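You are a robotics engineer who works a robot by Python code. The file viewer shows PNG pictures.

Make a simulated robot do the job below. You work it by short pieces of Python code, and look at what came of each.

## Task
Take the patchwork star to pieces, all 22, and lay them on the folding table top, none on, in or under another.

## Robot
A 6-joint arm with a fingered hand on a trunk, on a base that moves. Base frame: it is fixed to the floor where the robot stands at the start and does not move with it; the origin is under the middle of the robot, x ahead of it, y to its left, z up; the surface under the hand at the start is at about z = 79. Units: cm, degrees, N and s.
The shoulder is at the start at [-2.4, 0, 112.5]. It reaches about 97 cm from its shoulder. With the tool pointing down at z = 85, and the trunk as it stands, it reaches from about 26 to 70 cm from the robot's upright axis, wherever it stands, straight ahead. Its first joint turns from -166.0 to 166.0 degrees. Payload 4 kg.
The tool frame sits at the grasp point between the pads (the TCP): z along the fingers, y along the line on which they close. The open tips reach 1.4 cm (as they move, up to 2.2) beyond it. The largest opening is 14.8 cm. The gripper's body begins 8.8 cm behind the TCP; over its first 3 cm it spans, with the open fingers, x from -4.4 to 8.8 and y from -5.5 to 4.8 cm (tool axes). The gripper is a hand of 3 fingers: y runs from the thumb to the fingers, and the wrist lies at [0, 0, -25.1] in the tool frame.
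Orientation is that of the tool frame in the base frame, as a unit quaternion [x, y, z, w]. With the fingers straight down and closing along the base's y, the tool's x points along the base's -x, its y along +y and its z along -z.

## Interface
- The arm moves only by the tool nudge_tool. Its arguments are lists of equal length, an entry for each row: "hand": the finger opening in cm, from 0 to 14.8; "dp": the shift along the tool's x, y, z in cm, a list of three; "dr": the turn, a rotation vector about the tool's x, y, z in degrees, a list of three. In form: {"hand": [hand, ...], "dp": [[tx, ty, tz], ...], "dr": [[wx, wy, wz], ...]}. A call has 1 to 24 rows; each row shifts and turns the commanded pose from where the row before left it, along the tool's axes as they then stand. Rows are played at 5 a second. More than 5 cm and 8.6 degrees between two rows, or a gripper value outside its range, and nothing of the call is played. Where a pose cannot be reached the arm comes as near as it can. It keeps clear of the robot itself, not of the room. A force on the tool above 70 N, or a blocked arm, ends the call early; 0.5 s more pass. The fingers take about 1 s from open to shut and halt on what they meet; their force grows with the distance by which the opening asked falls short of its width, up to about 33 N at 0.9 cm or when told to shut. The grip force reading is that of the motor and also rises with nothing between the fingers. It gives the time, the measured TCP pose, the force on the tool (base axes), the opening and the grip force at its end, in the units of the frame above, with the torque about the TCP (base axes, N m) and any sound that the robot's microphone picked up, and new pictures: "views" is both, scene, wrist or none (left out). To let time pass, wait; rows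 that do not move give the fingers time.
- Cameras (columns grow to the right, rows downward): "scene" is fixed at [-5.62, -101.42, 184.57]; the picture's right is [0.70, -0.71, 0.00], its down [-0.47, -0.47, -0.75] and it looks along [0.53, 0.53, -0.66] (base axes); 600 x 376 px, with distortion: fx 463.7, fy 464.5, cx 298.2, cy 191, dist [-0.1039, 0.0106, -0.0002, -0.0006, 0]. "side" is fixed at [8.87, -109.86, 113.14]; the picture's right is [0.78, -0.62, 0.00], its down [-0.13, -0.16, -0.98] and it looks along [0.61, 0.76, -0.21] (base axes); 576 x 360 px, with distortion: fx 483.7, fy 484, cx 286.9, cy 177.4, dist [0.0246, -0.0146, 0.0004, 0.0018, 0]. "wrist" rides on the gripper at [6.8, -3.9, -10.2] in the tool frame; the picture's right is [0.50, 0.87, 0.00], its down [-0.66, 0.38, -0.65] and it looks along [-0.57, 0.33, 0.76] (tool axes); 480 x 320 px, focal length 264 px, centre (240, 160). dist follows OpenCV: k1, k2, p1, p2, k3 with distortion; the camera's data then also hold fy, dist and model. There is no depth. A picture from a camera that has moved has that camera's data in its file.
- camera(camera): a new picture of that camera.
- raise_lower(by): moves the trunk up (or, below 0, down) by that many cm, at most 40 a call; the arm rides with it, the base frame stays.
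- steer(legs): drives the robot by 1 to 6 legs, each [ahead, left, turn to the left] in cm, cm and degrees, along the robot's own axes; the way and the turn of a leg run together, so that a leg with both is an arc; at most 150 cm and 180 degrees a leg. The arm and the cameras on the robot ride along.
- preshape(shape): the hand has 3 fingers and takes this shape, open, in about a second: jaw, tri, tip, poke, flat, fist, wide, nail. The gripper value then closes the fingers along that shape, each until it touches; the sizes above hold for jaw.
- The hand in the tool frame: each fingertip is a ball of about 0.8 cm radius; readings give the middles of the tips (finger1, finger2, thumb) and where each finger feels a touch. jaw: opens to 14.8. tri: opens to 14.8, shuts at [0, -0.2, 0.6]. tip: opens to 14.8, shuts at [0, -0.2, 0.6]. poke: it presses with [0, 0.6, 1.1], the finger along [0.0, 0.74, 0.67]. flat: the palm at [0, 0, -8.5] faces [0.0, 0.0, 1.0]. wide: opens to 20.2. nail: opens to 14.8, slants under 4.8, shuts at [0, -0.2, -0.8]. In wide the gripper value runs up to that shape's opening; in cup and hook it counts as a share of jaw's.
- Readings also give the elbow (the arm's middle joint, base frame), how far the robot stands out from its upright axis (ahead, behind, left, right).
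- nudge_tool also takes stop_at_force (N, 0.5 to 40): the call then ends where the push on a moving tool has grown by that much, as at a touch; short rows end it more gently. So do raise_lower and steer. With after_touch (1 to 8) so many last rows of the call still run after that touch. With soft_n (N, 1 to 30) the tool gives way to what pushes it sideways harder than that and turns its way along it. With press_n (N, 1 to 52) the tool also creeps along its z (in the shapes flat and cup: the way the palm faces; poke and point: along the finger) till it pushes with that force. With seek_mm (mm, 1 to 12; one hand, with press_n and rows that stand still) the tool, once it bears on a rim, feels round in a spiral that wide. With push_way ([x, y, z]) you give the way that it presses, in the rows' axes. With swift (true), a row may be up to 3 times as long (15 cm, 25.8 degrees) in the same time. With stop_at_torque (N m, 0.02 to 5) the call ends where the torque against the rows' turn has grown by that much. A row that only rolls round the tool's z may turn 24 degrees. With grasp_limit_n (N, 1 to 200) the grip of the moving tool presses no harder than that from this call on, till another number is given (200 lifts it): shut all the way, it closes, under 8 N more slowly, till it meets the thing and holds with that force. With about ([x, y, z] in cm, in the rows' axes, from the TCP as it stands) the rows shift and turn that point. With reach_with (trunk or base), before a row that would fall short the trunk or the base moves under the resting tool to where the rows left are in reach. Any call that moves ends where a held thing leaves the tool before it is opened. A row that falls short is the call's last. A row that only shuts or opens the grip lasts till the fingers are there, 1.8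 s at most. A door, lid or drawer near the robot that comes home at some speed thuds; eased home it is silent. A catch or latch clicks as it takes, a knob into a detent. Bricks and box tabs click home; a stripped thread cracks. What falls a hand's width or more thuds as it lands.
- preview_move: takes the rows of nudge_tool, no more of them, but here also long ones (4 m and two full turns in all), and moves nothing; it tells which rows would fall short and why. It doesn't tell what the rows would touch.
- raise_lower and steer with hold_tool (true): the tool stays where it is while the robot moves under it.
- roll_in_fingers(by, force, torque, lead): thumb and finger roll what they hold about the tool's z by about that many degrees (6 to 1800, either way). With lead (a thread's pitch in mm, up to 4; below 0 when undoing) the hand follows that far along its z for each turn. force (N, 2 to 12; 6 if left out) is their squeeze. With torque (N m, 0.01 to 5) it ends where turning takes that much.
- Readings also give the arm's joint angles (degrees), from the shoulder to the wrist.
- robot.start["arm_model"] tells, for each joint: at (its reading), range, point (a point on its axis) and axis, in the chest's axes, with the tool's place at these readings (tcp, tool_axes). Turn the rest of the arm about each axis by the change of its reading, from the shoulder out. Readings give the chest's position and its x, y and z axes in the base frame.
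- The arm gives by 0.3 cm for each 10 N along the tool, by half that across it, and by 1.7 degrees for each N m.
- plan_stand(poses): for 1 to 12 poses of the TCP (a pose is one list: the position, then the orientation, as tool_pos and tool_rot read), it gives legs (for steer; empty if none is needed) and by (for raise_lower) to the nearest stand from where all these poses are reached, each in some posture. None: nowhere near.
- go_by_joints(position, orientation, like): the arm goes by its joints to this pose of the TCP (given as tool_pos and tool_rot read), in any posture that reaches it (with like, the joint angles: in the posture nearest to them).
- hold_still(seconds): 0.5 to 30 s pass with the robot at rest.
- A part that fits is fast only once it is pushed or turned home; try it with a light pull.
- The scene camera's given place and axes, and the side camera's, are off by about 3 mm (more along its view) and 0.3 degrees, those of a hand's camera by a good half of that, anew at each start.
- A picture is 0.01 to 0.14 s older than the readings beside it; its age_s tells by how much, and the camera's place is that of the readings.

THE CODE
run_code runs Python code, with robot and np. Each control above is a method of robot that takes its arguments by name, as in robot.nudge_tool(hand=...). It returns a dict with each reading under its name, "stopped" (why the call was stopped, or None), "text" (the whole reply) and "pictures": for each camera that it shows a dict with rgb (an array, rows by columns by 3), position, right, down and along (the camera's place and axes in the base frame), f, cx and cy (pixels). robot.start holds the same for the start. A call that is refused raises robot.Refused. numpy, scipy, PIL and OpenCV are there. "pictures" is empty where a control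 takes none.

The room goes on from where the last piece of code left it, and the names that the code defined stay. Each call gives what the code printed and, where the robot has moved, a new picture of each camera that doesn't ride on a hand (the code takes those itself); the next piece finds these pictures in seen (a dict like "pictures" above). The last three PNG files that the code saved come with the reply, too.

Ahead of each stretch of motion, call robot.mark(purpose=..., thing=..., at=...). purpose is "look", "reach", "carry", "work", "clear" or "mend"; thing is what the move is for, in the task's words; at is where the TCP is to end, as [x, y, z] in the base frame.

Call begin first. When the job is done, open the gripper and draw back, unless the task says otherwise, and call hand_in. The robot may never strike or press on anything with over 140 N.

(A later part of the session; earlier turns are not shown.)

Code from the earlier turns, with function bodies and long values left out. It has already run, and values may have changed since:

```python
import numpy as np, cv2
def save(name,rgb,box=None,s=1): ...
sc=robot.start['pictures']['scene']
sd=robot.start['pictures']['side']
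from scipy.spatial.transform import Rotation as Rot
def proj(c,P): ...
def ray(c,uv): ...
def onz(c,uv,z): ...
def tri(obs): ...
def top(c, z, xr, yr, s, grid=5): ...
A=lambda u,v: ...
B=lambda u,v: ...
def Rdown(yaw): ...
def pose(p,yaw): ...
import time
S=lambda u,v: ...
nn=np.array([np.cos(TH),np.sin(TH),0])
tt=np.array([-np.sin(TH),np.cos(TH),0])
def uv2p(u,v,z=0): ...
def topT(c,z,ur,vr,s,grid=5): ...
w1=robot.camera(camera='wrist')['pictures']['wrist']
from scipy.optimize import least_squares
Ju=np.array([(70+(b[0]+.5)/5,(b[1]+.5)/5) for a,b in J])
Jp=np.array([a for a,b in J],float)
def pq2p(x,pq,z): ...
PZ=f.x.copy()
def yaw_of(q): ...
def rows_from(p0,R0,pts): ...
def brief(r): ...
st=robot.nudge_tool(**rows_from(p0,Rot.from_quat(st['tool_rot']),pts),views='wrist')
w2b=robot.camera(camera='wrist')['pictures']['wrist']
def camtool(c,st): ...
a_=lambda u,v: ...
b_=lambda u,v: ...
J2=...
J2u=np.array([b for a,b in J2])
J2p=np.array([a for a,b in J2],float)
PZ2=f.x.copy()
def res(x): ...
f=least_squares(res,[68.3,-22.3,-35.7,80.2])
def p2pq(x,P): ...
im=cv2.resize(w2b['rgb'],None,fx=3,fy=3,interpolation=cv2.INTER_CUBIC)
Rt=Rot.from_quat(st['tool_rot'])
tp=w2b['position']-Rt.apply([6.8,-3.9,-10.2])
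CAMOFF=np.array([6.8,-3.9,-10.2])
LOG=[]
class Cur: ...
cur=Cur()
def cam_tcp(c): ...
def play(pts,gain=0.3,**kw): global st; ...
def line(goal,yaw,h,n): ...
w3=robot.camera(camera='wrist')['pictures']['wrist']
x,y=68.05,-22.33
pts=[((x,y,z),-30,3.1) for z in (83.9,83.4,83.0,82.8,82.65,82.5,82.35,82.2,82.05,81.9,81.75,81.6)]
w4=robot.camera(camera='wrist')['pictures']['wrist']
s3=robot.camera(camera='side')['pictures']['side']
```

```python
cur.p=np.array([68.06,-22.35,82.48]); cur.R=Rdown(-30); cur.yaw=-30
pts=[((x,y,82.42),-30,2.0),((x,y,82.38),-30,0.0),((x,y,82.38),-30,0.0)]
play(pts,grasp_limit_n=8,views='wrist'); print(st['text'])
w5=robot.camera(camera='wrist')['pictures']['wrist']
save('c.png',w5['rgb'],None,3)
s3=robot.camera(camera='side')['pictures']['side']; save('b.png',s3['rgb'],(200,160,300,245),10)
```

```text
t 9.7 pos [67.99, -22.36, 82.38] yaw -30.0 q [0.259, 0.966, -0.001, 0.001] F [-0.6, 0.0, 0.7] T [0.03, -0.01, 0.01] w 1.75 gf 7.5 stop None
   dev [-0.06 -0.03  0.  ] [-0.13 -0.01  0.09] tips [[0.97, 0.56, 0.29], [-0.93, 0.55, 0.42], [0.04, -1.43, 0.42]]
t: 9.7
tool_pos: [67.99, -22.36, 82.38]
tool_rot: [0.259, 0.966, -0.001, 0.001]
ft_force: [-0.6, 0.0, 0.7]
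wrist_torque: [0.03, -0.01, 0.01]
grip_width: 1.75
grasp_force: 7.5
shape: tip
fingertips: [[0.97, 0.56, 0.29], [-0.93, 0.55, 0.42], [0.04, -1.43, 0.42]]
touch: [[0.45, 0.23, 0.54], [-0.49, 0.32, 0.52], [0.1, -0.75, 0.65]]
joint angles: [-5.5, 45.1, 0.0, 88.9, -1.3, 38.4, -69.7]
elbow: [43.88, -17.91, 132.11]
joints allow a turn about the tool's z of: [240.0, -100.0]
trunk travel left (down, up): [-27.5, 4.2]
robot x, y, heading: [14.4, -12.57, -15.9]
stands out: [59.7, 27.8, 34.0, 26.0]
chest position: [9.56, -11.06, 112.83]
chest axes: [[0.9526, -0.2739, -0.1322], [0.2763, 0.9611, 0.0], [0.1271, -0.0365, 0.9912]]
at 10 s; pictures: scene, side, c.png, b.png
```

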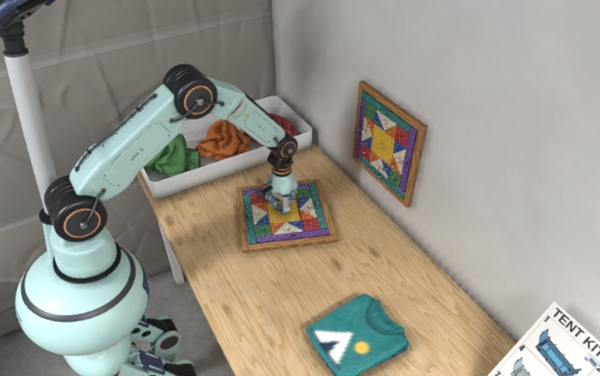

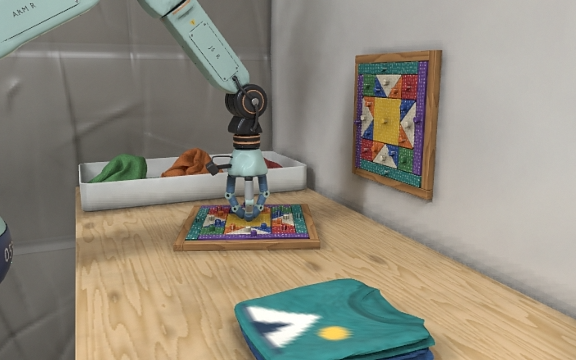

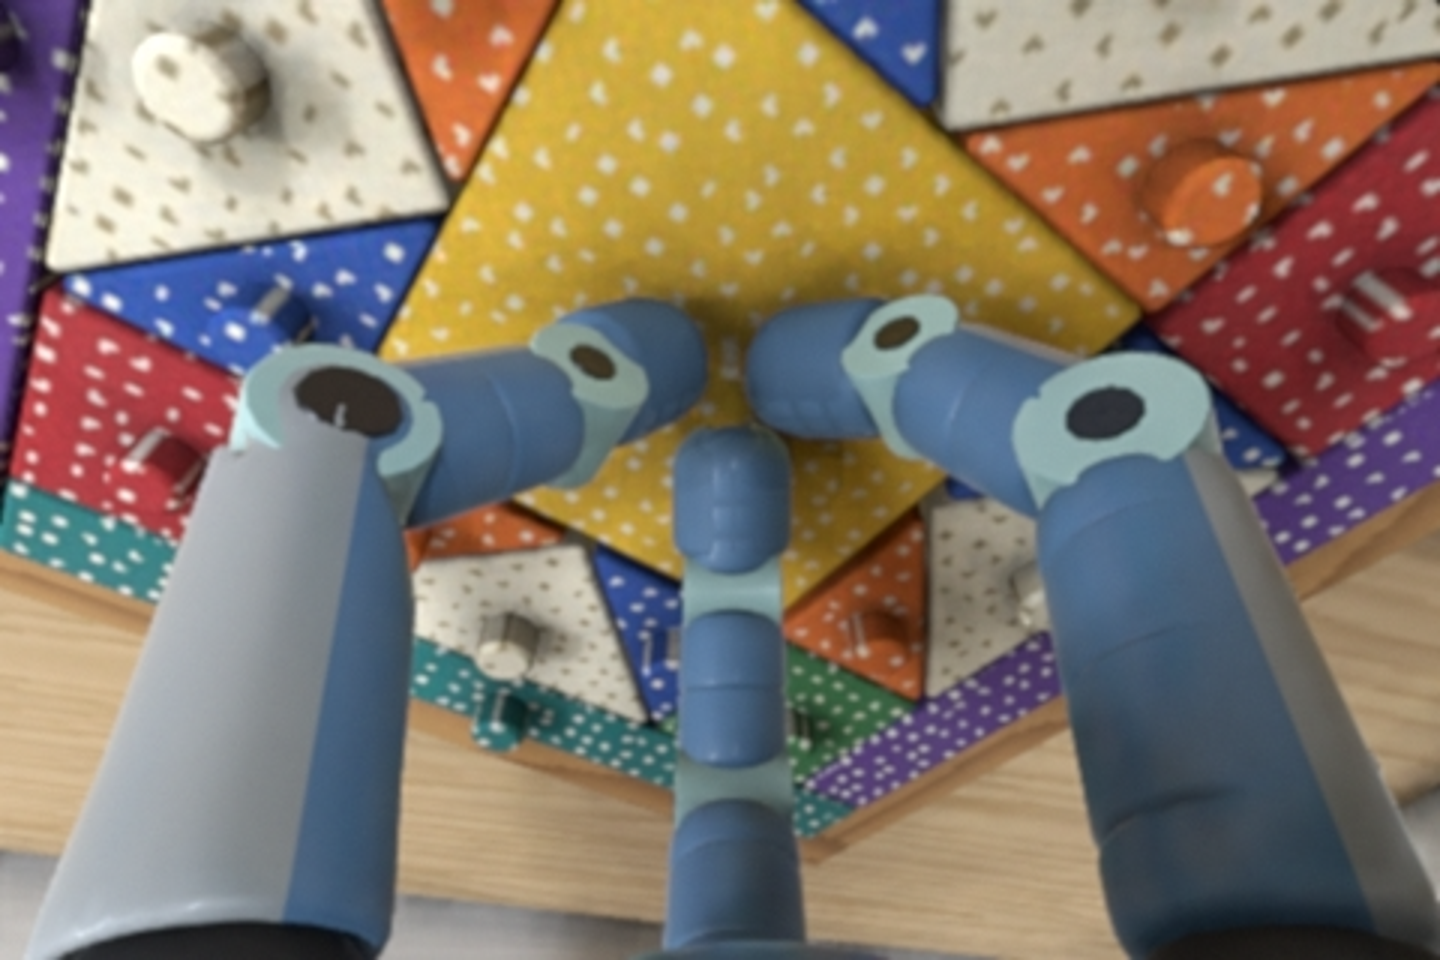

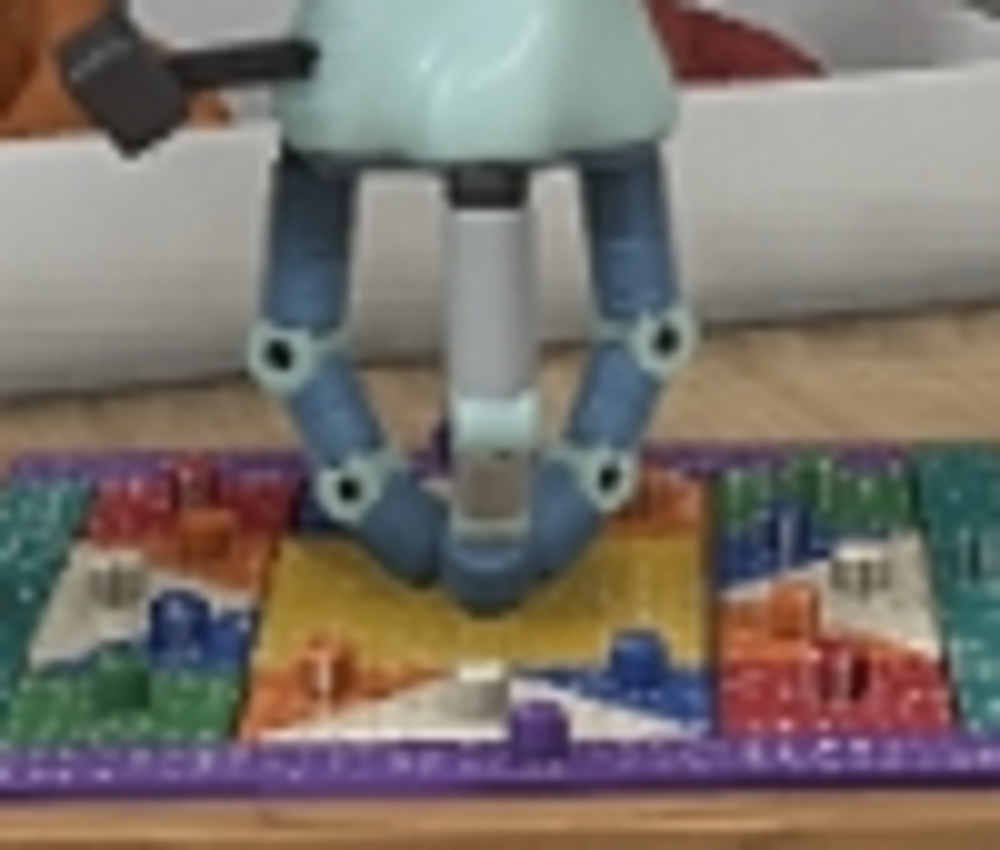

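```python
def prev(p,yaw):
    rr=robot.preview_move(**rows_from(cur.p,cur.R,[(cur.p+[0,0,4],cur.yaw,0),(p,yaw,0)]))
    return rr['text'].split('\n')[0][:150]
for u,v in [(40,-8),(41.5,-8),(43,-8),(44.5,-8),(46,-8),(40,0),(40,4),(40,-20),(80,-28),(80,-35),(83,-3)]:
    az=np.degrees(np.arctan2(v+8.2,u-15))-15.8
    print(u,v,prev(uv2p(u,v,81),az-20),'|',prev(uv2p(u,v,86),az-20))
```

```text
40 -8 would fall short: row 2 (row 2: joint 3 at its end (1 is at the shoulder); short by 2.4 cm and 0.0 degrees; the last pose is in reach with the trunk m | would fall short: row 2 (row 2: joint 3 at its end (1 is at the shoulder); short by 3.1 cm and 1.0 degrees; the last pose is in reach with the trunk m
41.5 -8 would fall short: row 2 (row 2: joint 3 at its end (1 is at the shoulder); short by 0.9 cm and 0.0 degrees; the last pose is in reach with the trunk m | would fall short: row 2 (row 2: joint 3 at its end (1 is at the shoulder); short by 1.6 cm and 0.0 degrees; the last pose is in reach with the trunk m
43 -8 every row is in reach | every row is in reach
44.5 -8 every row is in reach | every row is in reach
46 -8 every row is in reach | every row is in reach
40 0 would fall short: row 2 (row 2: the arm can't take that pose from this posture; short by 3.0 cm and 1.0 degrees; the last pose is in reach with the tr | would fall short: row 2 (row 2: joint 3 at its end (1 is at the shoulder); short by 1.9 cm and 1.0 degrees; the last pose is in reach with the trunk m
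40 4 every row is in reach | every row is in reach
40 -20 every row is in reach | would fall short: row 2 (row 2: joint 3 at its end (1 is at the shoulder); short by 0.6 cm and 1.0 degrees; the last pose is in reach with the trunk m
80 -28 every row is in reach | every row is in reach
80 -35 every row is in reach | every row is in reach
83 -3 every row is in reach | every row is in reach
at 10 s; pictures: scene, side
```

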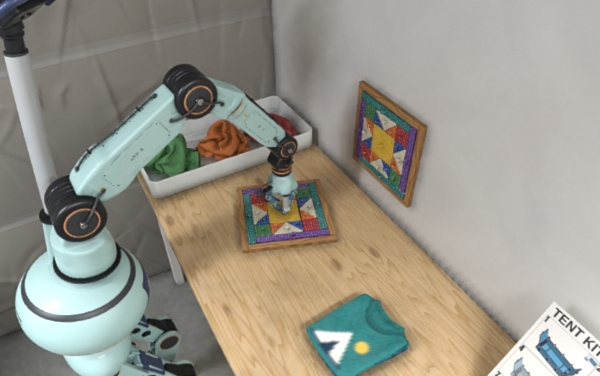

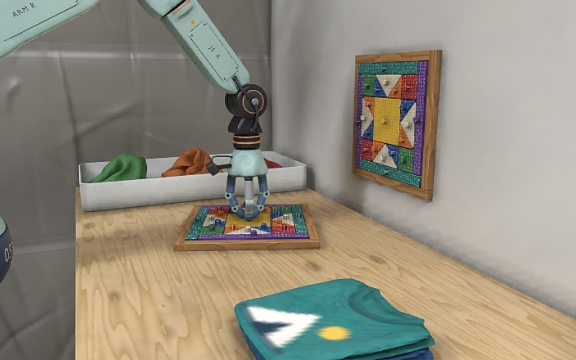

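```python
ZS=81.08; UA=4.92; WB=2.46
PZ=np.array([67.98,-22.3,-36.0])
# pieces in puzzle coordinates
def rot90(P,k):
    P=np.array(P,float)
    for _ in range(k%4): P=np.stack([-P[...,1],P[...,0]],-1)
    return P
a=UA; w=WB
PIECES={'yellow':np.array([[-a,-a],[a,-a],[a,a],[-a,a]])}
sides=['near','right','far','left']
for k,sn in enumerate(sides):
    PIECES['white '+sn]=rot90([[-2*a,-a],[-a,0],[-2*a,a]],k)
    PIECES['blue '+sn]=rot90([[-2*a,-a],[-a,-a],[-a,0]],k)
    PIECES['orange '+sn]=rot90([[-a,0],[-a,a],[-2*a,a]],k)
    PIECES[['teal ','purple '][k%2]+sn]=rot90([[-2*a-w,-2*a-w],[-2*a,-2*a-w],[-2*a,2*a],[-2*a-w,2*a]],k)
    PIECES[['green ','red '][k%2]+['near','far','far','near'][k]]=rot90([[-2*a,-2*a],[-a,-2*a],[-a,-a],[-2*a,-a]],k)
KN={n:P.mean(0) for n,P in PIECES.items()}
print(len(PIECES),{n:np.round(k,2).tolist() for n,k in KN.items()})
# align the fixed cameras (rotation only) to the puzzle
scJ=[((-1,1,0,0),(376,297)),((1,1,0,0),(608,268)),((1,-1,0,0),(652,438)),((-1,-1,0,0),(405,466)),((-2,2,-1,1),(180,200)),((2,2,1,1),(753,136)),((2,-2,1,-1),(878,553)),((-2,-2,-1,-1),(228,632))]
sdJ=[((-1,1,0,0),(482,235)),((1,1,0,0),(778,232)),((1,-1,0,0),(780,322)),((-1,-1,0,0),(466,323)),((-2,2,-1,1),(286,180)),((2,2,1,1),(983,171)),((2,-2,1,-1),(1043,398)),((-2,-2,-1,-1),(177,408))]
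def adj(c,x):
    c=dict(c); R=Rot.from_rotvec(x[:3],degrees=True)
    for k in ('right','down','along'): c[k]=R.apply(c[k])
    c['position']=c['position']+x[3:6]; return c
FIX={}
for nm,c,JJ,F in (('scene',sc,scJ,A),('side',sd,sdJ,B)):
    P=np.array([j for j,_ in JJ],float); U=np.array([F(*u) for _,u in JJ]); W=pq2p(PZ,P[:,:2]*a+P[:,2:]*w,ZS)
    f=least_squares(lambda x:np.r_[(proj(adj(c,x),W)-U).ravel()/0.4,x[:3]/0.3,x[3:]/0.4],np.zeros(6)); FIX[nm]=f.x; print(nm,np.round(f.x,2),np.round(f.fun[:16]*0.4,1))
scA=adj(sc,FIX['scene']); sdA=adj(sd,FIX['side'])
for n,a1,b1 in [('BR',(935,580),(1120,432)),('BL',(180,682),(95,457)),('BRbot',(938,606),(1118,482)),('BLbot',(182,700),(97,498)),('knobW',(542,497),(616,328))]:
    P=tri([(scA,A(*a1)),(sdA,B(*b1))])[0]; print(n,np.round(P,2),np.round(p2pq(PZ,P),2))
save('a.png',topT(scA,79.2,(25,105),(-80,40),10))
```

```text
21 {'yellow': [0.0, 0.0], 'white near': [-8.2, 0.0], 'blue near': [-6.56, -3.28], 'orange near': [-6.56, 3.28], 'teal near': [-11.07, -1.23], 'green near': [-7.38, -7.38], 'white right': [0.0, -8.2], 'blue right': [3.28, -6.56], 'orange right': [-3.28, -6.56], 'purple right': [1.23, -11.07], 'red far': [7.38, -7.38], 'white far': [8.2, 0.0], 'blue far': [6.56, 3.28], 'orange far': [6.56, -3.28], 'teal far': [11.07, 1.23], 'green far': [7.38, 7.38], 'white left': [0.0, 8.2], 'blue left': [-3.28, 6.56], 'orange left': [3.28, 6.56], 'purple left': [-1.23, 11.07], 'red near': [-7.38, 7.38]}
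scene [-0.06  0.06 -0.2   0.31  0.26 -0.18] [-0.2  0.1  0.4  0.4 -0.1 -0.  -0.2  0.1  0.1 -0.   0.   0.2 -0.4 -0.4
  0.4 -0.4]
side [ 0.   -0.15 -0.03  0.36  0.57 -0.09] [ 0.2  0.  -0.1 -0.   0.2 -0.1 -0.7  0.3  0.6 -0.1 -0.4  0.1 -0.2 -0.2
  0.4  0. ]
BR [ 71.63 -41.8   80.45] [ 14.41 -13.63]
BL [ 48.15 -25.07  80.24] [-14.42 -13.89]
BRbot [ 71.65 -41.89  78.99] [ 14.49 -13.69]
BLbot [ 48.27 -24.85  78.94] [-14.45 -13.65]
knobW [ 63.07 -29.08  82.05] [ 0.02 -8.37]
at 10 s; pictures: a.png
```

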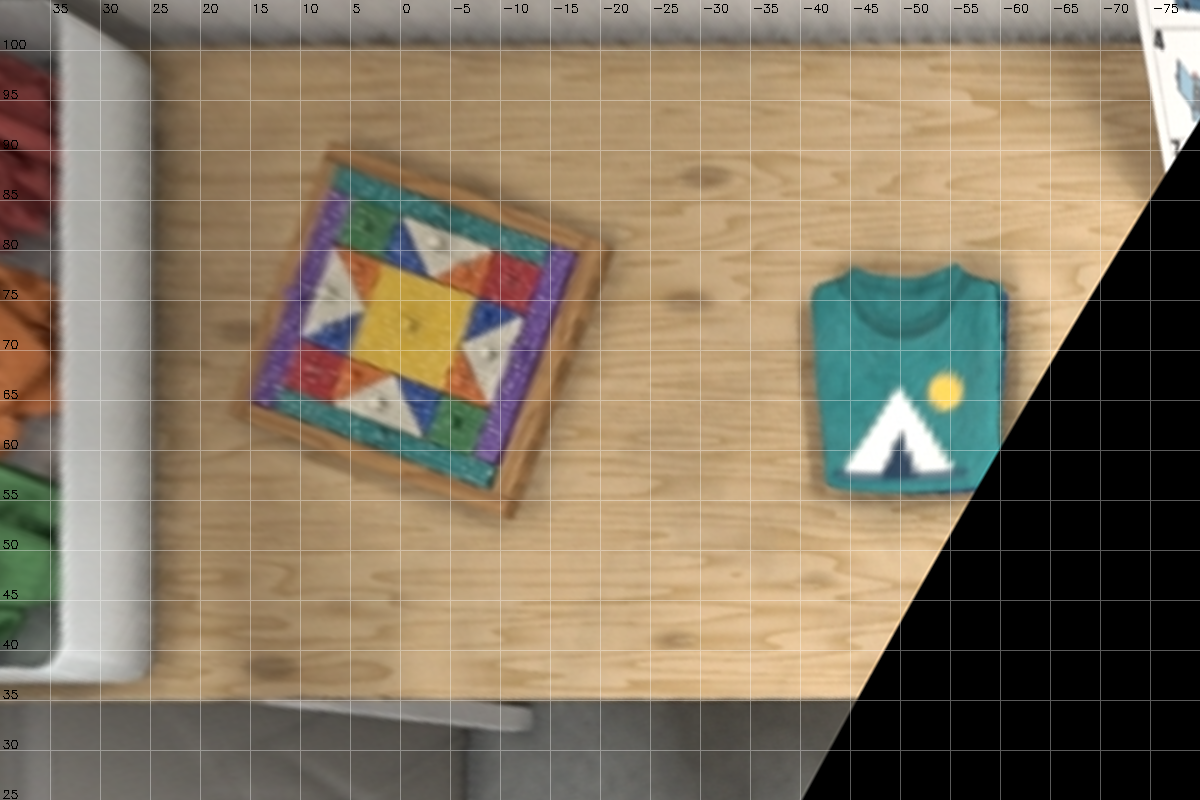

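```python
from scipy.optimize import minimize
names=list(PIECES)
def toT(P): P=np.asarray(P); return np.stack([P[...,0]*nn[0]+P[...,1]*nn[1],P[...,0]*tt[0]+P[...,1]*tt[1]],-1)
def pq2T(pq): return toT(pq2p(PZ,pq,0))
SH={n:pq2T(PIECES[n])-pq2T(KN[n]) for n in names}   # shapes about the knob, table axes
SRC={n:pq2T(KN[n]) for n in names}
FR=pq2T(np.array([[-14.5,-14.5],[14.5,-14.5],[14.5,14.5],[-14.5,14.5]]))
SHIRT=np.array([[53.5,-63],[79,-63],[79,-41.5],[53.5,-41.5]])
from scipy.spatial import ConvexHull
def mink(P,Q):   # gap(P+x, Q+y) >= max(N@(x-y)+d)
    H=ConvexHull((Q[:,None]-P[None]).reshape(-1,2)); E=H.equations
    return np.vstack([E,np.repeat(E[:1],10-len(E),0)])
N=len(names); I,Jx=np.triu_indices(N,1)
EQ=np.array([mink(SH[names[i]],SH[names[j]]) for i,j in zip(I,Jx)])
EF=np.array([mink(SH[n],FR) for n in names]); ES=np.array([mink(SH[n],SHIRT) for n in names])
src=np.array([SRC[n] for n in names]); umin=np.array([SH[n][:,0].min() for n in names]); vmax=np.array([SH[n][:,1].max() for n in names])
SHO=np.array([15.0,-8.2])
def gap(E,d):
    g=(E[...,:2]*d[:,None]).sum(-1)+E[...,2]; k=g.argmax(1); ii=np.arange(len(k)); return g[ii,k],E[ii,k,:2]
def cost(x,wt):
    X=x.reshape(N,2); G=np.zeros_like(X); d=X-src; L=np.linalg.norm(d,axis=1); c=(L**2).sum()/60; G+=d/30
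    g,nv=gap(EQ,X[I]-X[Jx]); e=np.maximum(0,2.2-g); c+=wt*(e**2).sum(); np.add.at(G,I,-2*wt*e[:,None]*nv); np.add.at(G,Jx,2*wt*e[:,None]*nv)
    dd=X[I]-X[Jx]; Ld=np.linalg.norm(dd,axis=1)+1e-9; e=np.maximum(0,5.6-Ld); c+=wt*(e**2).sum(); nv=dd/Ld[:,None]; np.add.at(G,I,-2*wt*e[:,None]*nv); np.add.at(G,Jx,2*wt*e[:,None]*nv)
    for E,m in ((EF,2.6),(ES,3.0)):
        g,nv=gap(E,X); e=np.maximum(0,m-g); c+=3*wt*(e**2).sum(); G-=6*wt*e[:,None]*nv
    e=np.maximum(0,38.3-X[:,0]-umin); c+=3*wt*(e**2).sum(); G[:,0]-=6*wt*e
    e=np.maximum(0,np.maximum(X[:,1]+vmax-21.5,X[:,1]-16.5)); c+=3*wt*(e**2).sum(); G[:,1]+=6*wt*e
    d=X-SHO; L=np.linalg.norm(d,axis=1); e=np.maximum(0,L-66)-np.maximum(0,30.0-L); c+=3*wt*(e**2).sum(); G+=6*wt*e[:,None]*d/L[:,None]
    return c,G.ravel()
rng=np.random.default_rng(0)
def solve(X):
    x=X.ravel()
    for wt in (0.5,5,60): f=minimize(cost,x,args=(wt,),jac=True,method='L-BFGS-B',options=dict(maxiter=150)); x=f.x
    return f.fun,x.reshape(N,2)
def rnd():
    while True:
        p=np.array([rng.uniform(40,78),rng.uniform(-50,17)])
        if gap(EF[:1],p[None])[0][0]>-2 and gap(ES[:1],p[None])[0][0]>-2: return p
t0=time.time(); best=min((solve(np.array([rnd() for _ in names])) for _ in range(30)),key=lambda t:t[0])
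while time.time()-t0<45:
    X=best[1].copy()
    if rng.random()<0.6: i,j=rng.choice(N,2,replace=False); X[[i,j]]=X[[j,i]]
    else: X[rng.integers(N)]=rnd()
    s_=solve(X)
    if s_[0]<best[0]: best=s_
print(best[0]); X=best[1]; DST={n:X[i] for i,n in enumerate(names)}
print('min gap',gap(EQ,X[I]-X[Jx])[0].min(),gap(EF,X)[0].min(),gap(ES,X)[0].min())
COL={'yellow':(230,190,30),'white':(245,240,225),'blue':(40,70,190),'orange':(235,110,40),'teal':(30,140,140),'purple':(120,70,180),'green':(50,140,60),'red':(190,35,50)}
def drawlay(im,s=10,fill=True):
    for n in names:
        P=SH[n]+DST[n]; q=np.stack([(40-P[:,1])*s,(105-P[:,0])*s],-1).astype(np.int32)
        if fill: cv2.fillPoly(im,[q],COL[n.split()[0]])
        else: cv2.polylines(im,[q],True,(0,0,0),1)
        cv2.putText(im,n.split()[-1][0],(int((40-DST[n][1])*s)-4,int((105-DST[n][0])*s)+4),0,0.5,(0,0,0),1)
    return im
save('a.png',drawlay(topT(scA,79.0,(25,105),(-80,40),10)))
print({n:np.round(DST[n],1).tolist() for n in names})
```

```text
292.62216782736715
min gap 2.0094924214471286 2.544438341046659 2.922610029463705
{'yellow': [61.3, -32.2], 'white near': [41.4, -23.3], 'blue near': [45.9, -35.3], 'orange near': [45.0, -18.0], 'teal near': [52.9, -31.1], 'green near': [48.1, -27.7], 'white right': [49.3, 15.8], 'blue right': [41.9, 5.0], 'orange right': [44.6, -3.6], 'purple right': [77.4, -24.6], 'red far': [50.5, -21.0], 'white far': [76.0, -33.3], 'blue far': [46.1, 11.2], 'orange far': [63.7, -23.7], 'teal far': [53.6, 1.3], 'green far': [76.4, 16.0], 'white left': [71.8, -27.9], 'blue left': [46.6, 1.7], 'orange left': [50.6, 7.8], 'purple left': [51.0, -14.9], 'red near': [57.8, 16.5]}
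at 10 s; pictures: a.png
```

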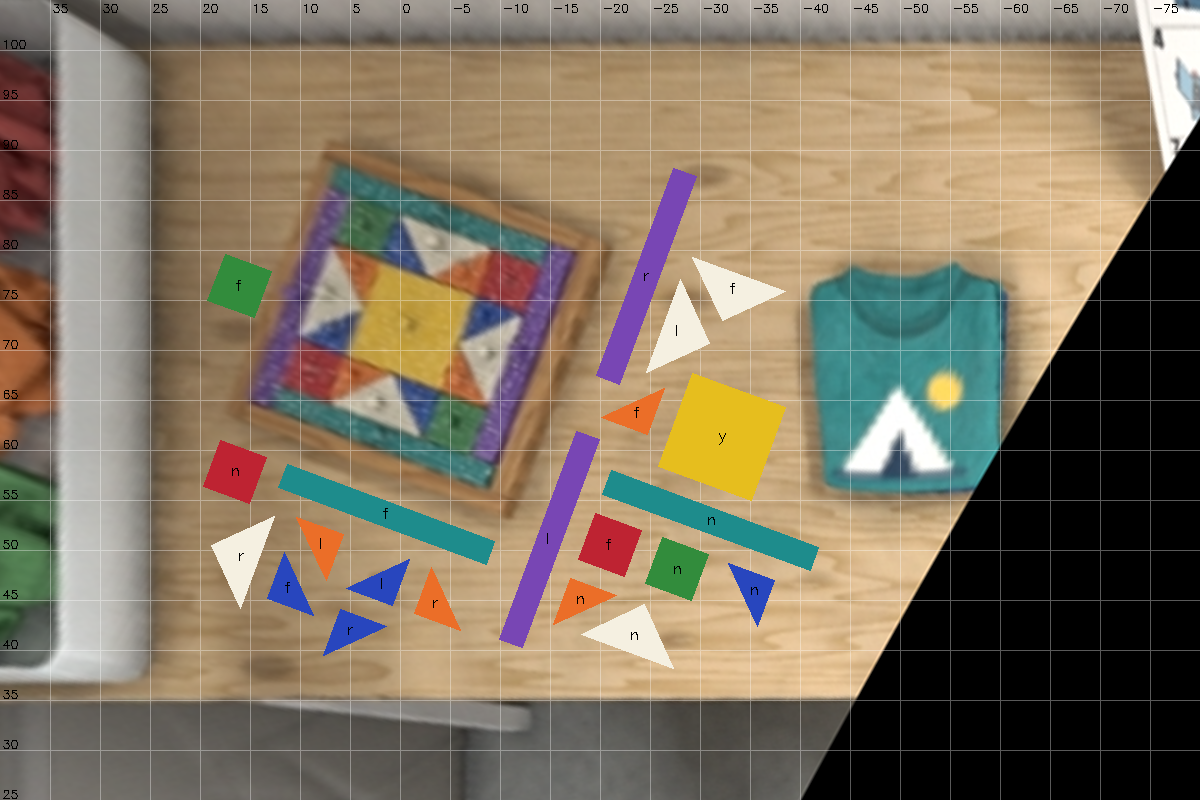

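```python
def dstp(n,z): return uv2p(DST[n][0],DST[n][1],z)
robot.mark(purpose='carry',thing='yellow centre piece of the patchwork star',at=[float(v) for v in dstp('yellow',81.8)])
pts=[((x,y,z),-30,0) for z in (82.7,83.3,84.1,85.0,85.9,86.6)]
play(pts,views='wrist'); print([l for l in st['text'].split('\n') if 'touch' in l or 'sound' in l])
w6=robot.camera(camera='wrist')['pictures']['wrist']
save('c.png',w6['rgb'],None,2.5)
s3=robot.camera(camera='side')['pictures']['side']; save('b.png',s3['rgb'],(200,160,300,245),10)
```

```text
t 11.4 pos [67.97, -22.24, 86.69] yaw -30.0 q [0.259, 0.966, -0.001, 0.001] F [-0.4, 0.9, -0.2] T [0.01, 0.04, 0.01] w 1.62 gf 8.1 stop None
   dev [-0.08  0.09  0.09] [-0.13 -0.01 -0.01] tips [[1.01, 0.48, 0.39], [-0.96, 0.47, 0.44], [-0.04, -1.36, 0.56]]
['touch: [[0.49, 0.22, 0.55], [-0.5, 0.28, 0.6], [-0.01, -0.86, 0.62]]']
at 11 s; pictures: scene, side, c.png, b.png
```

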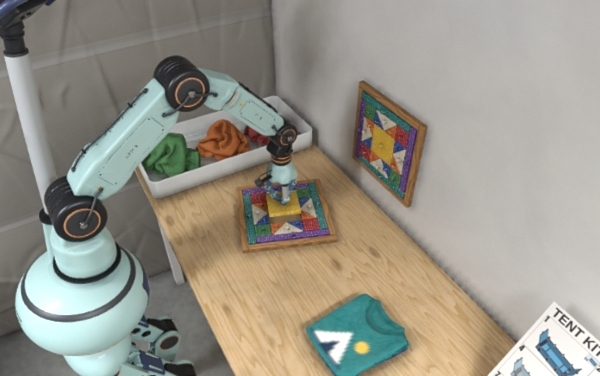

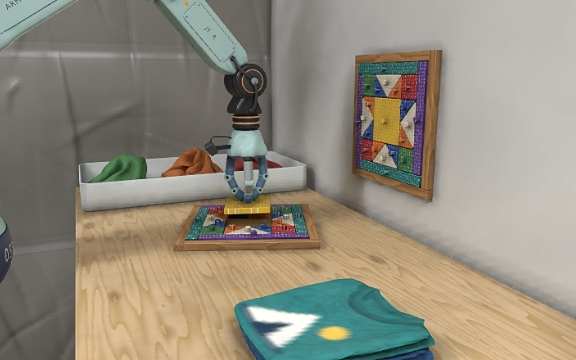

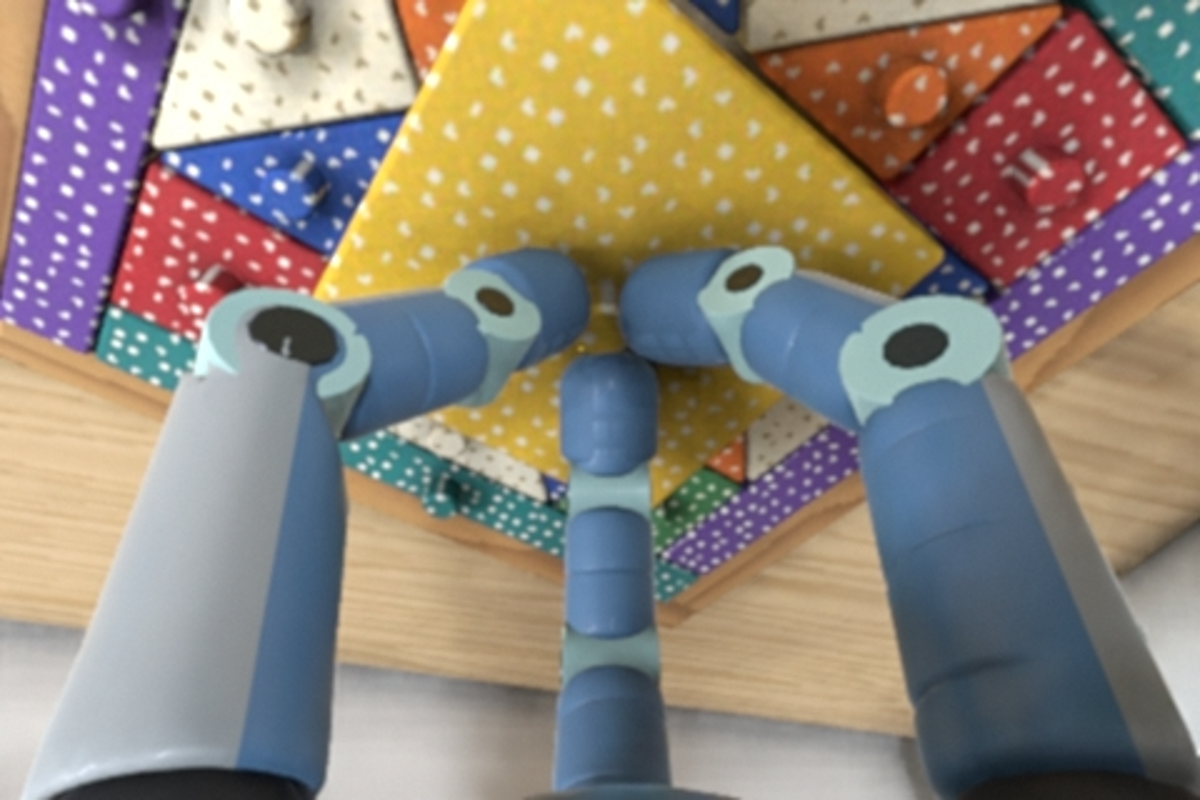

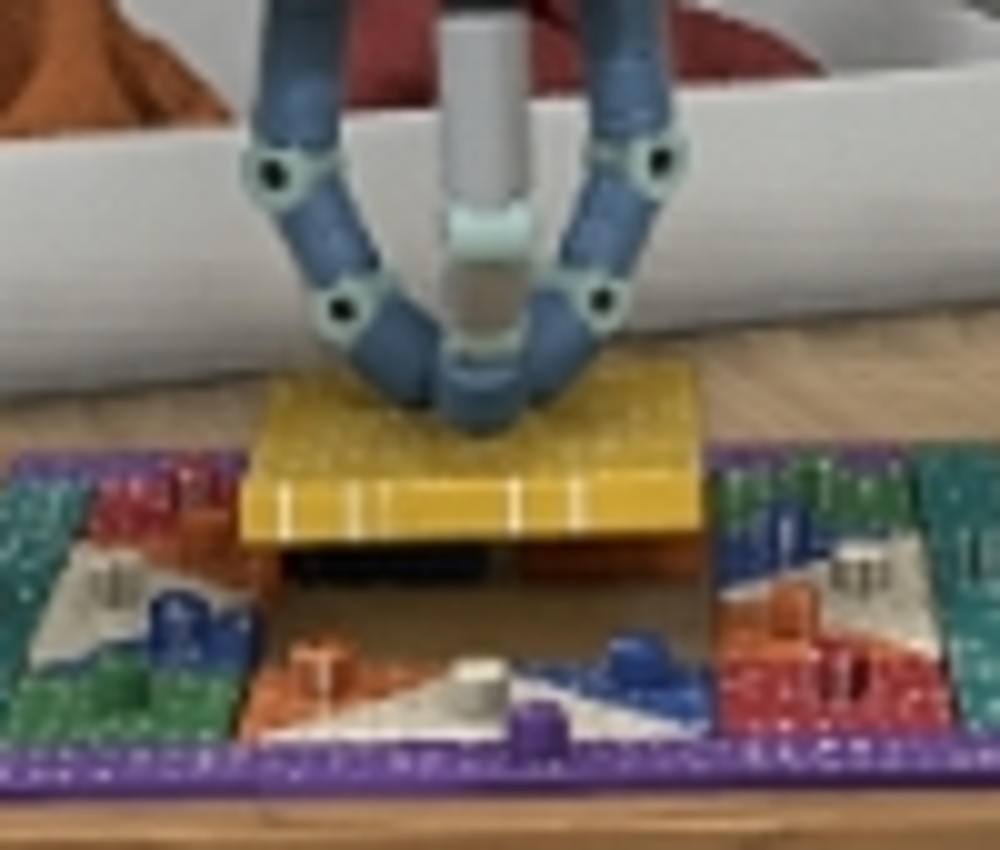

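```python
GC=np.array([0,-0.13,0])   # grip centre in the tool frame
def tcp_for(P,yaw,z):
    q=np.array([P[0],P[1],0.])-Rdown(yaw).apply(GC); q[2]=z; return q
def ease(n): return (1-np.cos(np.pi*np.arange(1,n+1)/n))/2
def arc(p0,yaw0,p1,yaw1,up,ztop,down,h0,h1,vmax=4.2,lead=1,tail=1):
    # up: z values of the rows that rise; down: z values of the rows that sink; the level part overlaps them by lead / tail rows
    p0=np.array(p0,float); p1=np.array(p1,float); D=np.linalg.norm((p1-p0)[:2])
    n=int(max(4,np.ceil(D*np.pi/2/vmax),np.ceil(abs(yaw1-yaw0)*np.pi/2/8.2),np.ceil(np.sqrt(D*2.6))))
    lead=min(lead,len(up)); tail=min(tail,len(down))
    zs=list(up)+[ztop]*max(0,n-lead-tail)+list(down); i0=len(up)-lead
    s=np.r_[np.zeros(i0),ease(n),np.ones(len(zs))][:len(zs)]
    return [(np.r_[(p0+(p1-p0)*a)[:2],z],yaw0+(yaw1-yaw0)*a,h0+(h1-h0)*a) for a,z in zip(s,zs)]
g=tcp_for(dstp('yellow',0),-30,82.3)
pts=arc(cur.p,-30,g,-30,[],86.6,[86.0,84.7,83.3,82.4],0,0,tail=2)
play(pts)
pts=[(np.r_[g[:2],z],-30,0) for z in np.arange(82.2,81.1,-0.12)]
play(pts,stop_at_force=2.0,views='wrist'); print([l for l in st['text'].split('\n') if 'touch' in l or 'sound' in l])
save('c.png',st['pictures']['wrist']['rgb'],None,2)
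s3=robot.camera(camera='side')['pictures']['side']; save('b.png',s3['rgb'],(220,190,380,310),6)
```

```text
t 14.7 pos [50.32, -47.48, 82.41] yaw -30.0 q [0.259, 0.966, -0.001, 0.001] F [-0.6, -0.8, 0.6] T [-0.02, 0.0, -0.03] w 1.61 gf 8.1 stop None
   dev [0.   0.05 0.01] None tips [[0.93, 0.47, 0.4], [-0.96, 0.47, 0.44], [-0.04, -1.36, 0.56]]
t 16.3 pos [50.33, -47.48, 81.9] yaw -30.0 q [0.259, 0.966, -0.001, 0.001] F [0.0, 1.3, 0.8] T [0.0, -0.01, -0.01] w 1.61 gf 7.9 stop stopped in row 6: the force on the tool changed by as much as was asked; the commanded pose now lies on the row's line, as far along as the tool got
   dev [0.01 0.05 0.78] [0.03 0.03 0.78] tips [[0.93, 0.47, 0.4], [-0.96, 0.47, 0.44], [-0.04, -1.36, 0.56]]
['touch: [[0.49, 0.24, 0.63], [-0.52, 0.32, 0.64], [0.03, -0.8, 0.64]]']
at 16 s; pictures: scene, side, c.png, b.png
```

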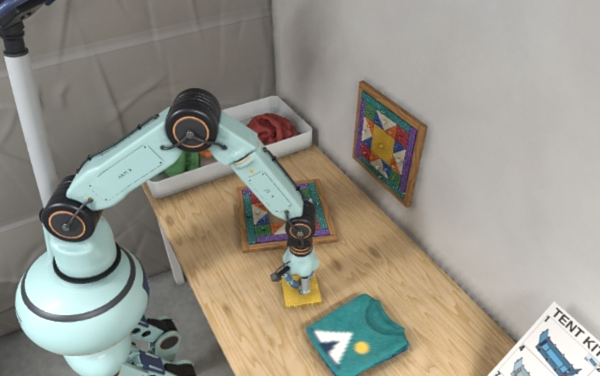

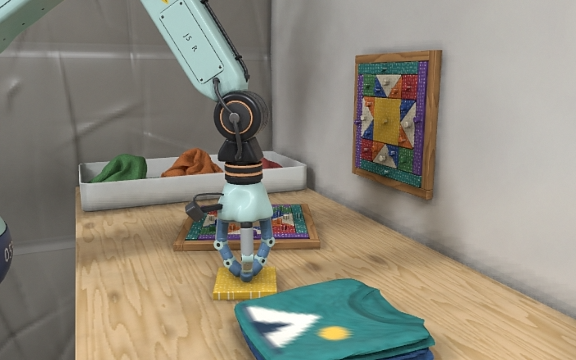

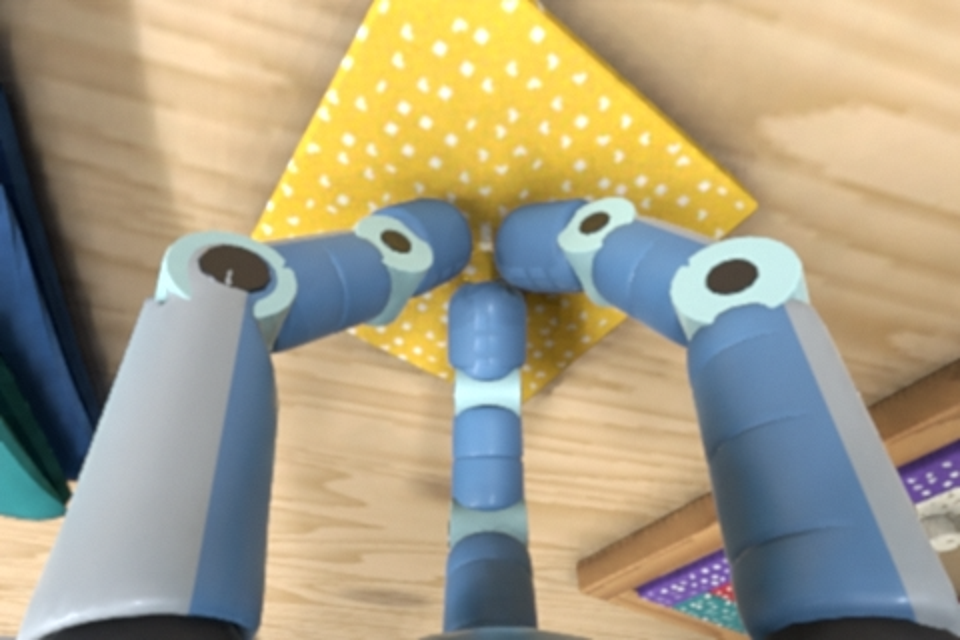

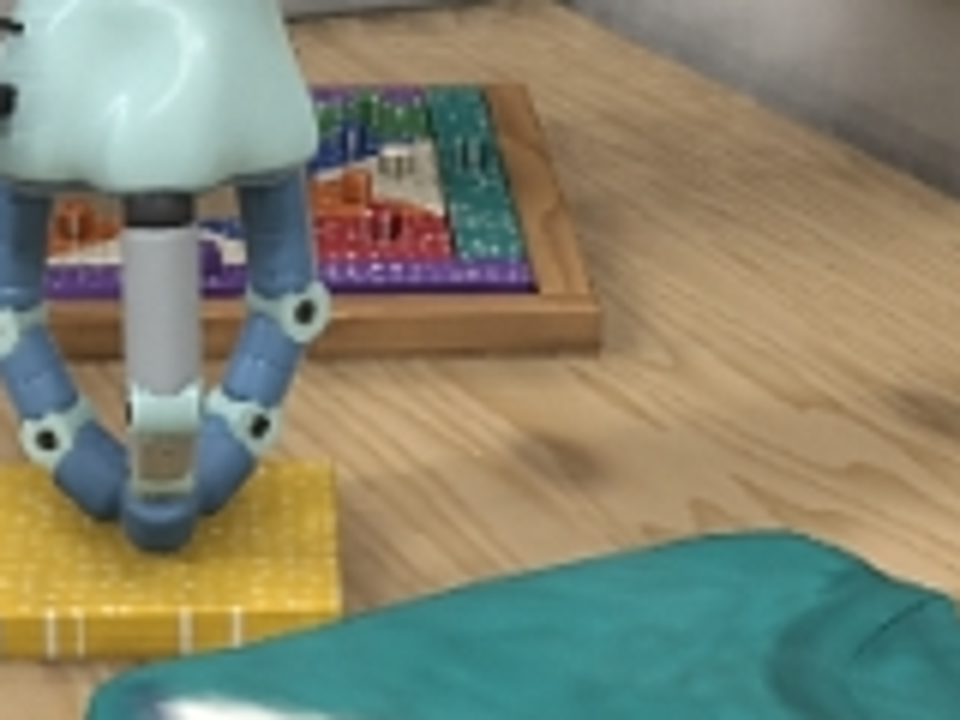

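```python
POSE={n:np.r_[pq2p(PZ,KN[n],0)[:2],0.0] for n in names}   # knob x, y, turn against the pattern
left=[n for n in names if n!='yellow']
rs=np.linspace(0,2.2,12); CAP=np.stack([2.1+rs,0.85+rs*0.73],-1)   # finger axis: radius, height over the piece
def clear_of(n,yaw,others):
    c=9
    for o in others:
        d=POSE[o][:2]-POSE[n][:2]
        if np.hypot(*d)>7: continue
        for k in (-90,30,150):
            an=np.radians(yaw+k); P=CAP[:,:1]*np.array([np.cos(an),np.sin(an)])
            dr_=np.maximum(0,np.linalg.norm(P-d,axis=1)-0.62); dz=np.maximum(0,CAP[:,1]-1.0)
            c=min(c,(np.hypot(dr_,dz)-0.88).min())
    return c
YAWS=np.arange(-90,1,5)
CL={(n,o):np.array([clear_of(n,yw,[o]) for yw in YAWS]) for n in left for o in left if o!=n}
def evalorder(order,yaw0=-30,p0=None):
    c=0; dp=np.where(YAWS==yaw0,0,1e6).astype(float); back=[]; p=DST['yellow']
    for i,n in enumerate(order):
        cl=np.min([CL[n,o] for o in order[i+1:]]+[np.full(len(YAWS),9)],0)
        own=np.maximum(0,0.75-cl)*60+np.abs(YAWS+42)*0.03
        T=dp[:,None]+np.abs(YAWS[:,None]-YAWS[None])*0.12; back.append(T.argmin(0)); dp=T.min(0)+own
        c+=np.linalg.norm(SRC[n]-p); p=DST[n]
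    k=dp.argmin(); ys=[]
    for b in back[::-1]: ys.append(YAWS[k]); k=b[k]
    return c+dp.min(),ys[::-1]
strips=[n for n in left if n.split()[0] in('teal','purple')]; rest=[n for n in left if n not in strips]
order=strips+sorted(rest,key=lambda n:['white','green','red','blue','orange'].index(n.split()[0])); bc,ys=evalorder(order); t0=time.time()
while time.time()-t0<25:
    o=list(order); lo,hi=(0,4) if rng.random()<0.15 else (4,20)
    i,j=rng.integers(lo,hi,2)
    if rng.random()<0.5: o[i],o[j]=o[j],o[i]
    else: o.insert(j,o.pop(i))
    c,y_=evalorder(o)
    if c<bc+0.3*rng.random(): order,bc,ys=o,c,y_
YAW=dict(zip(order,[float(v) for v in ys]))
for i,n in enumerate(order): print(n,YAW[n],round(clear_of(n,YAW[n],order[i+1:]),2),np.round(DST[n],1))
print(bc)
```

```text
teal far -50.0 0.77 [53.6  1.3]
purple left -80.0 0.77 [ 51.  -14.9]
teal near 0.0 0.62 [ 52.9 -31.1]
purple right -25.0 0.81 [ 77.4 -24.6]
white far -25.0 0.77 [ 76.  -33.3]
blue far -25.0 0.87 [46.1 11.2]
white near -50.0 0.91 [ 41.4 -23.3]
orange right -25.0 0.78 [44.6 -3.6]
green far -40.0 1.5 [76.4 16. ]
white left -40.0 1.41 [ 71.8 -27.9]
red far -50.0 0.89 [ 50.5 -21. ]
orange far -45.0 1.38 [ 63.7 -23.7]
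blue right -45.0 1.48 [41.9  5. ]
orange near -45.0 0.77 [ 45. -18.]
green near -45.0 2.03 [ 48.1 -27.7]
white right -45.0 9 [49.3 15.8]
red near -45.0 0.88 [57.8 16.5]
orange left -45.0 2.98 [50.6  7.8]
blue left -45.0 9 [46.6  1.7]
blue near -45.0 9 [ 45.9 -35.3]
501.81023505653235
at 16 s; pictures: none, as the robot has not moved
```

```python
def evalorder(order,yaw0=-30):
    c=0; dp=np.where(YAWS==yaw0,0,1e6).astype(float); back=[]; p=DST['yellow']
    for i,n in enumerate(order):
        cl=np.min([CL[n,o] for o in order[i+1:]]+[np.full(len(YAWS),9)],0)
        own=np.maximum(0,0.75-cl)*80+np.abs(YAWS+40)*0.04+(0.25*i if n in strips else 0)
        T=dp[:,None]+np.abs(YAWS[:,None]-YAWS[None])*0.2; back.append(T.argmin(0)); dp=T.min(0)+own
        c+=np.linalg.norm(SRC[n]-p); p=DST[n]
    k=dp.argmin(); ys=[]
    for b in back[::-1]: ys.append(YAWS[k]); k=b[k]
    return c+dp.min(),ys[::-1]
bc,ys=evalorder(order); t0=time.time(); bb=(bc,order,ys)
while time.time()-t0<40:
    o=list(order); i,j=rng.integers(0,20,2)
    if rng.random()<0.5: o[i],o[j]=o[j],o[i]
    else: o.insert(j,o.pop(i))
    c,y_=evalorder(o)
    if c<bc-2.5*(1-(time.time()-t0)/40)*np.log(rng.random()): order,bc,ys=o,c,y_
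    if bc<bb[0]: bb=(bc,order,ys)
bc,order,ys=bb
YAW=dict(zip(order,[float(v) for v in ys]))
for i,n in enumerate(order): print(n,YAW[n],round(clear_of(n,YAW[n],order[i+1:]),2),np.round(DST[n],1))
print(bc)
OPEN=2.7; ZH=85.8
def label(n): return {'yellow':'yellow centre square','teal':'teal border strip','purple':'purple border strip','white':'white triangle','blue':'blue triangle','orange':'orange triangle','green':'green corner square','red':'red corner square'}[n.split()[0]]+(' (%s)'%n.split()[1] if ' ' in n else '')+' of the patchwork star'
def fl(p): return [round(float(v),2) for v in p]
def release(n):
    p=cur.p+[0,0,0.12]
    robot.mark(purpose='clear',thing=label(n),at=fl(p))
    play([(cur.p+[0,0,0.05],cur.yaw,OPEN),(p,cur.yaw,OPEN)])
def reach(n):
    g=tcp_for(POSE[n],YAW[n],ZH)
    robot.mark(purpose='reach',thing=label(n),at=fl(np.r_[g[:2],82.35]))
    z0=cur.p[2]
    pts=arc(cur.p,cur.yaw,g,YAW[n],[z0+0.7,z0+2.0,z0+3.4,86.3],86.8,[86.5,86.1,ZH],OPEN,OPEN,lead=2,tail=3)
    play(pts,views='wrist')
    return robot.camera(camera='wrist')['pictures']['wrist']
release('yellow')
wh=reach(order[0])
save('c.png',wh['rgb'],None,3)
```

```text
purple right -25.0 0.81 [ 77.4 -24.6]
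teal far -50.0 0.77 [53.6  1.3]
white near -50.0 0.91 [ 41.4 -23.3]
blue right -45.0 0.77 [41.9  5. ]
orange near -45.0 0.77 [ 45. -18.]
orange right -25.0 0.78 [44.6 -3.6]
teal near -25.0 2.55 [ 52.9 -31.1]
white far -25.0 0.77 [ 76.  -33.3]
red far -25.0 2.11 [ 50.5 -21. ]
blue far -25.0 0.87 [46.1 11.2]
white left -25.0 0.81 [ 71.8 -27.9]
orange far -40.0 9 [ 63.7 -23.7]
green far -40.0 1.5 [76.4 16. ]
purple left -40.0 0.81 [ 51.  -14.9]
green near -40.0 1.83 [ 48.1 -27.7]
white right -40.0 9 [49.3 15.8]
red near -40.0 1.12 [57.8 16.5]
orange left -40.0 2.65 [50.6  7.8]
blue left -40.0 9 [46.6  1.7]
blue near -40.0 9 [ 45.9 -35.3]
474.16466972027183
t 17.1 pos [50.5, -47.35, 82.12] yaw -29.8 q [0.257, 0.966, 0.002, -0.004] F [0.7, -0.2, 0.2] T [0.02, 0.01, -0.02] w 2.53 gf 0.2 stop None
   dev [0.16 0.14 0.1 ] None tips [[1.34, 0.74, 0.48], [-1.27, 0.78, 0.37], [-0.02, -1.89, 0.5]]
t 19.5 pos [62.36, -32.02, 85.74] yaw -25.0 q [0.216, 0.976, 0.0, -0.002] F [-0.2, 0.1, -0.3] T [0.02, -0.02, -0.03] w 2.8 gf 0.1 stop None
   dev [-0.16 -0.16 -0.06] [-0.18 -0.16 -0.1 ] tips [[1.87, 1.05, 0.62], [-1.88, 1.04, 0.61], [-0.02, -2.12, 0.66]]
at 20 s; pictures: scene, side, c.png
```

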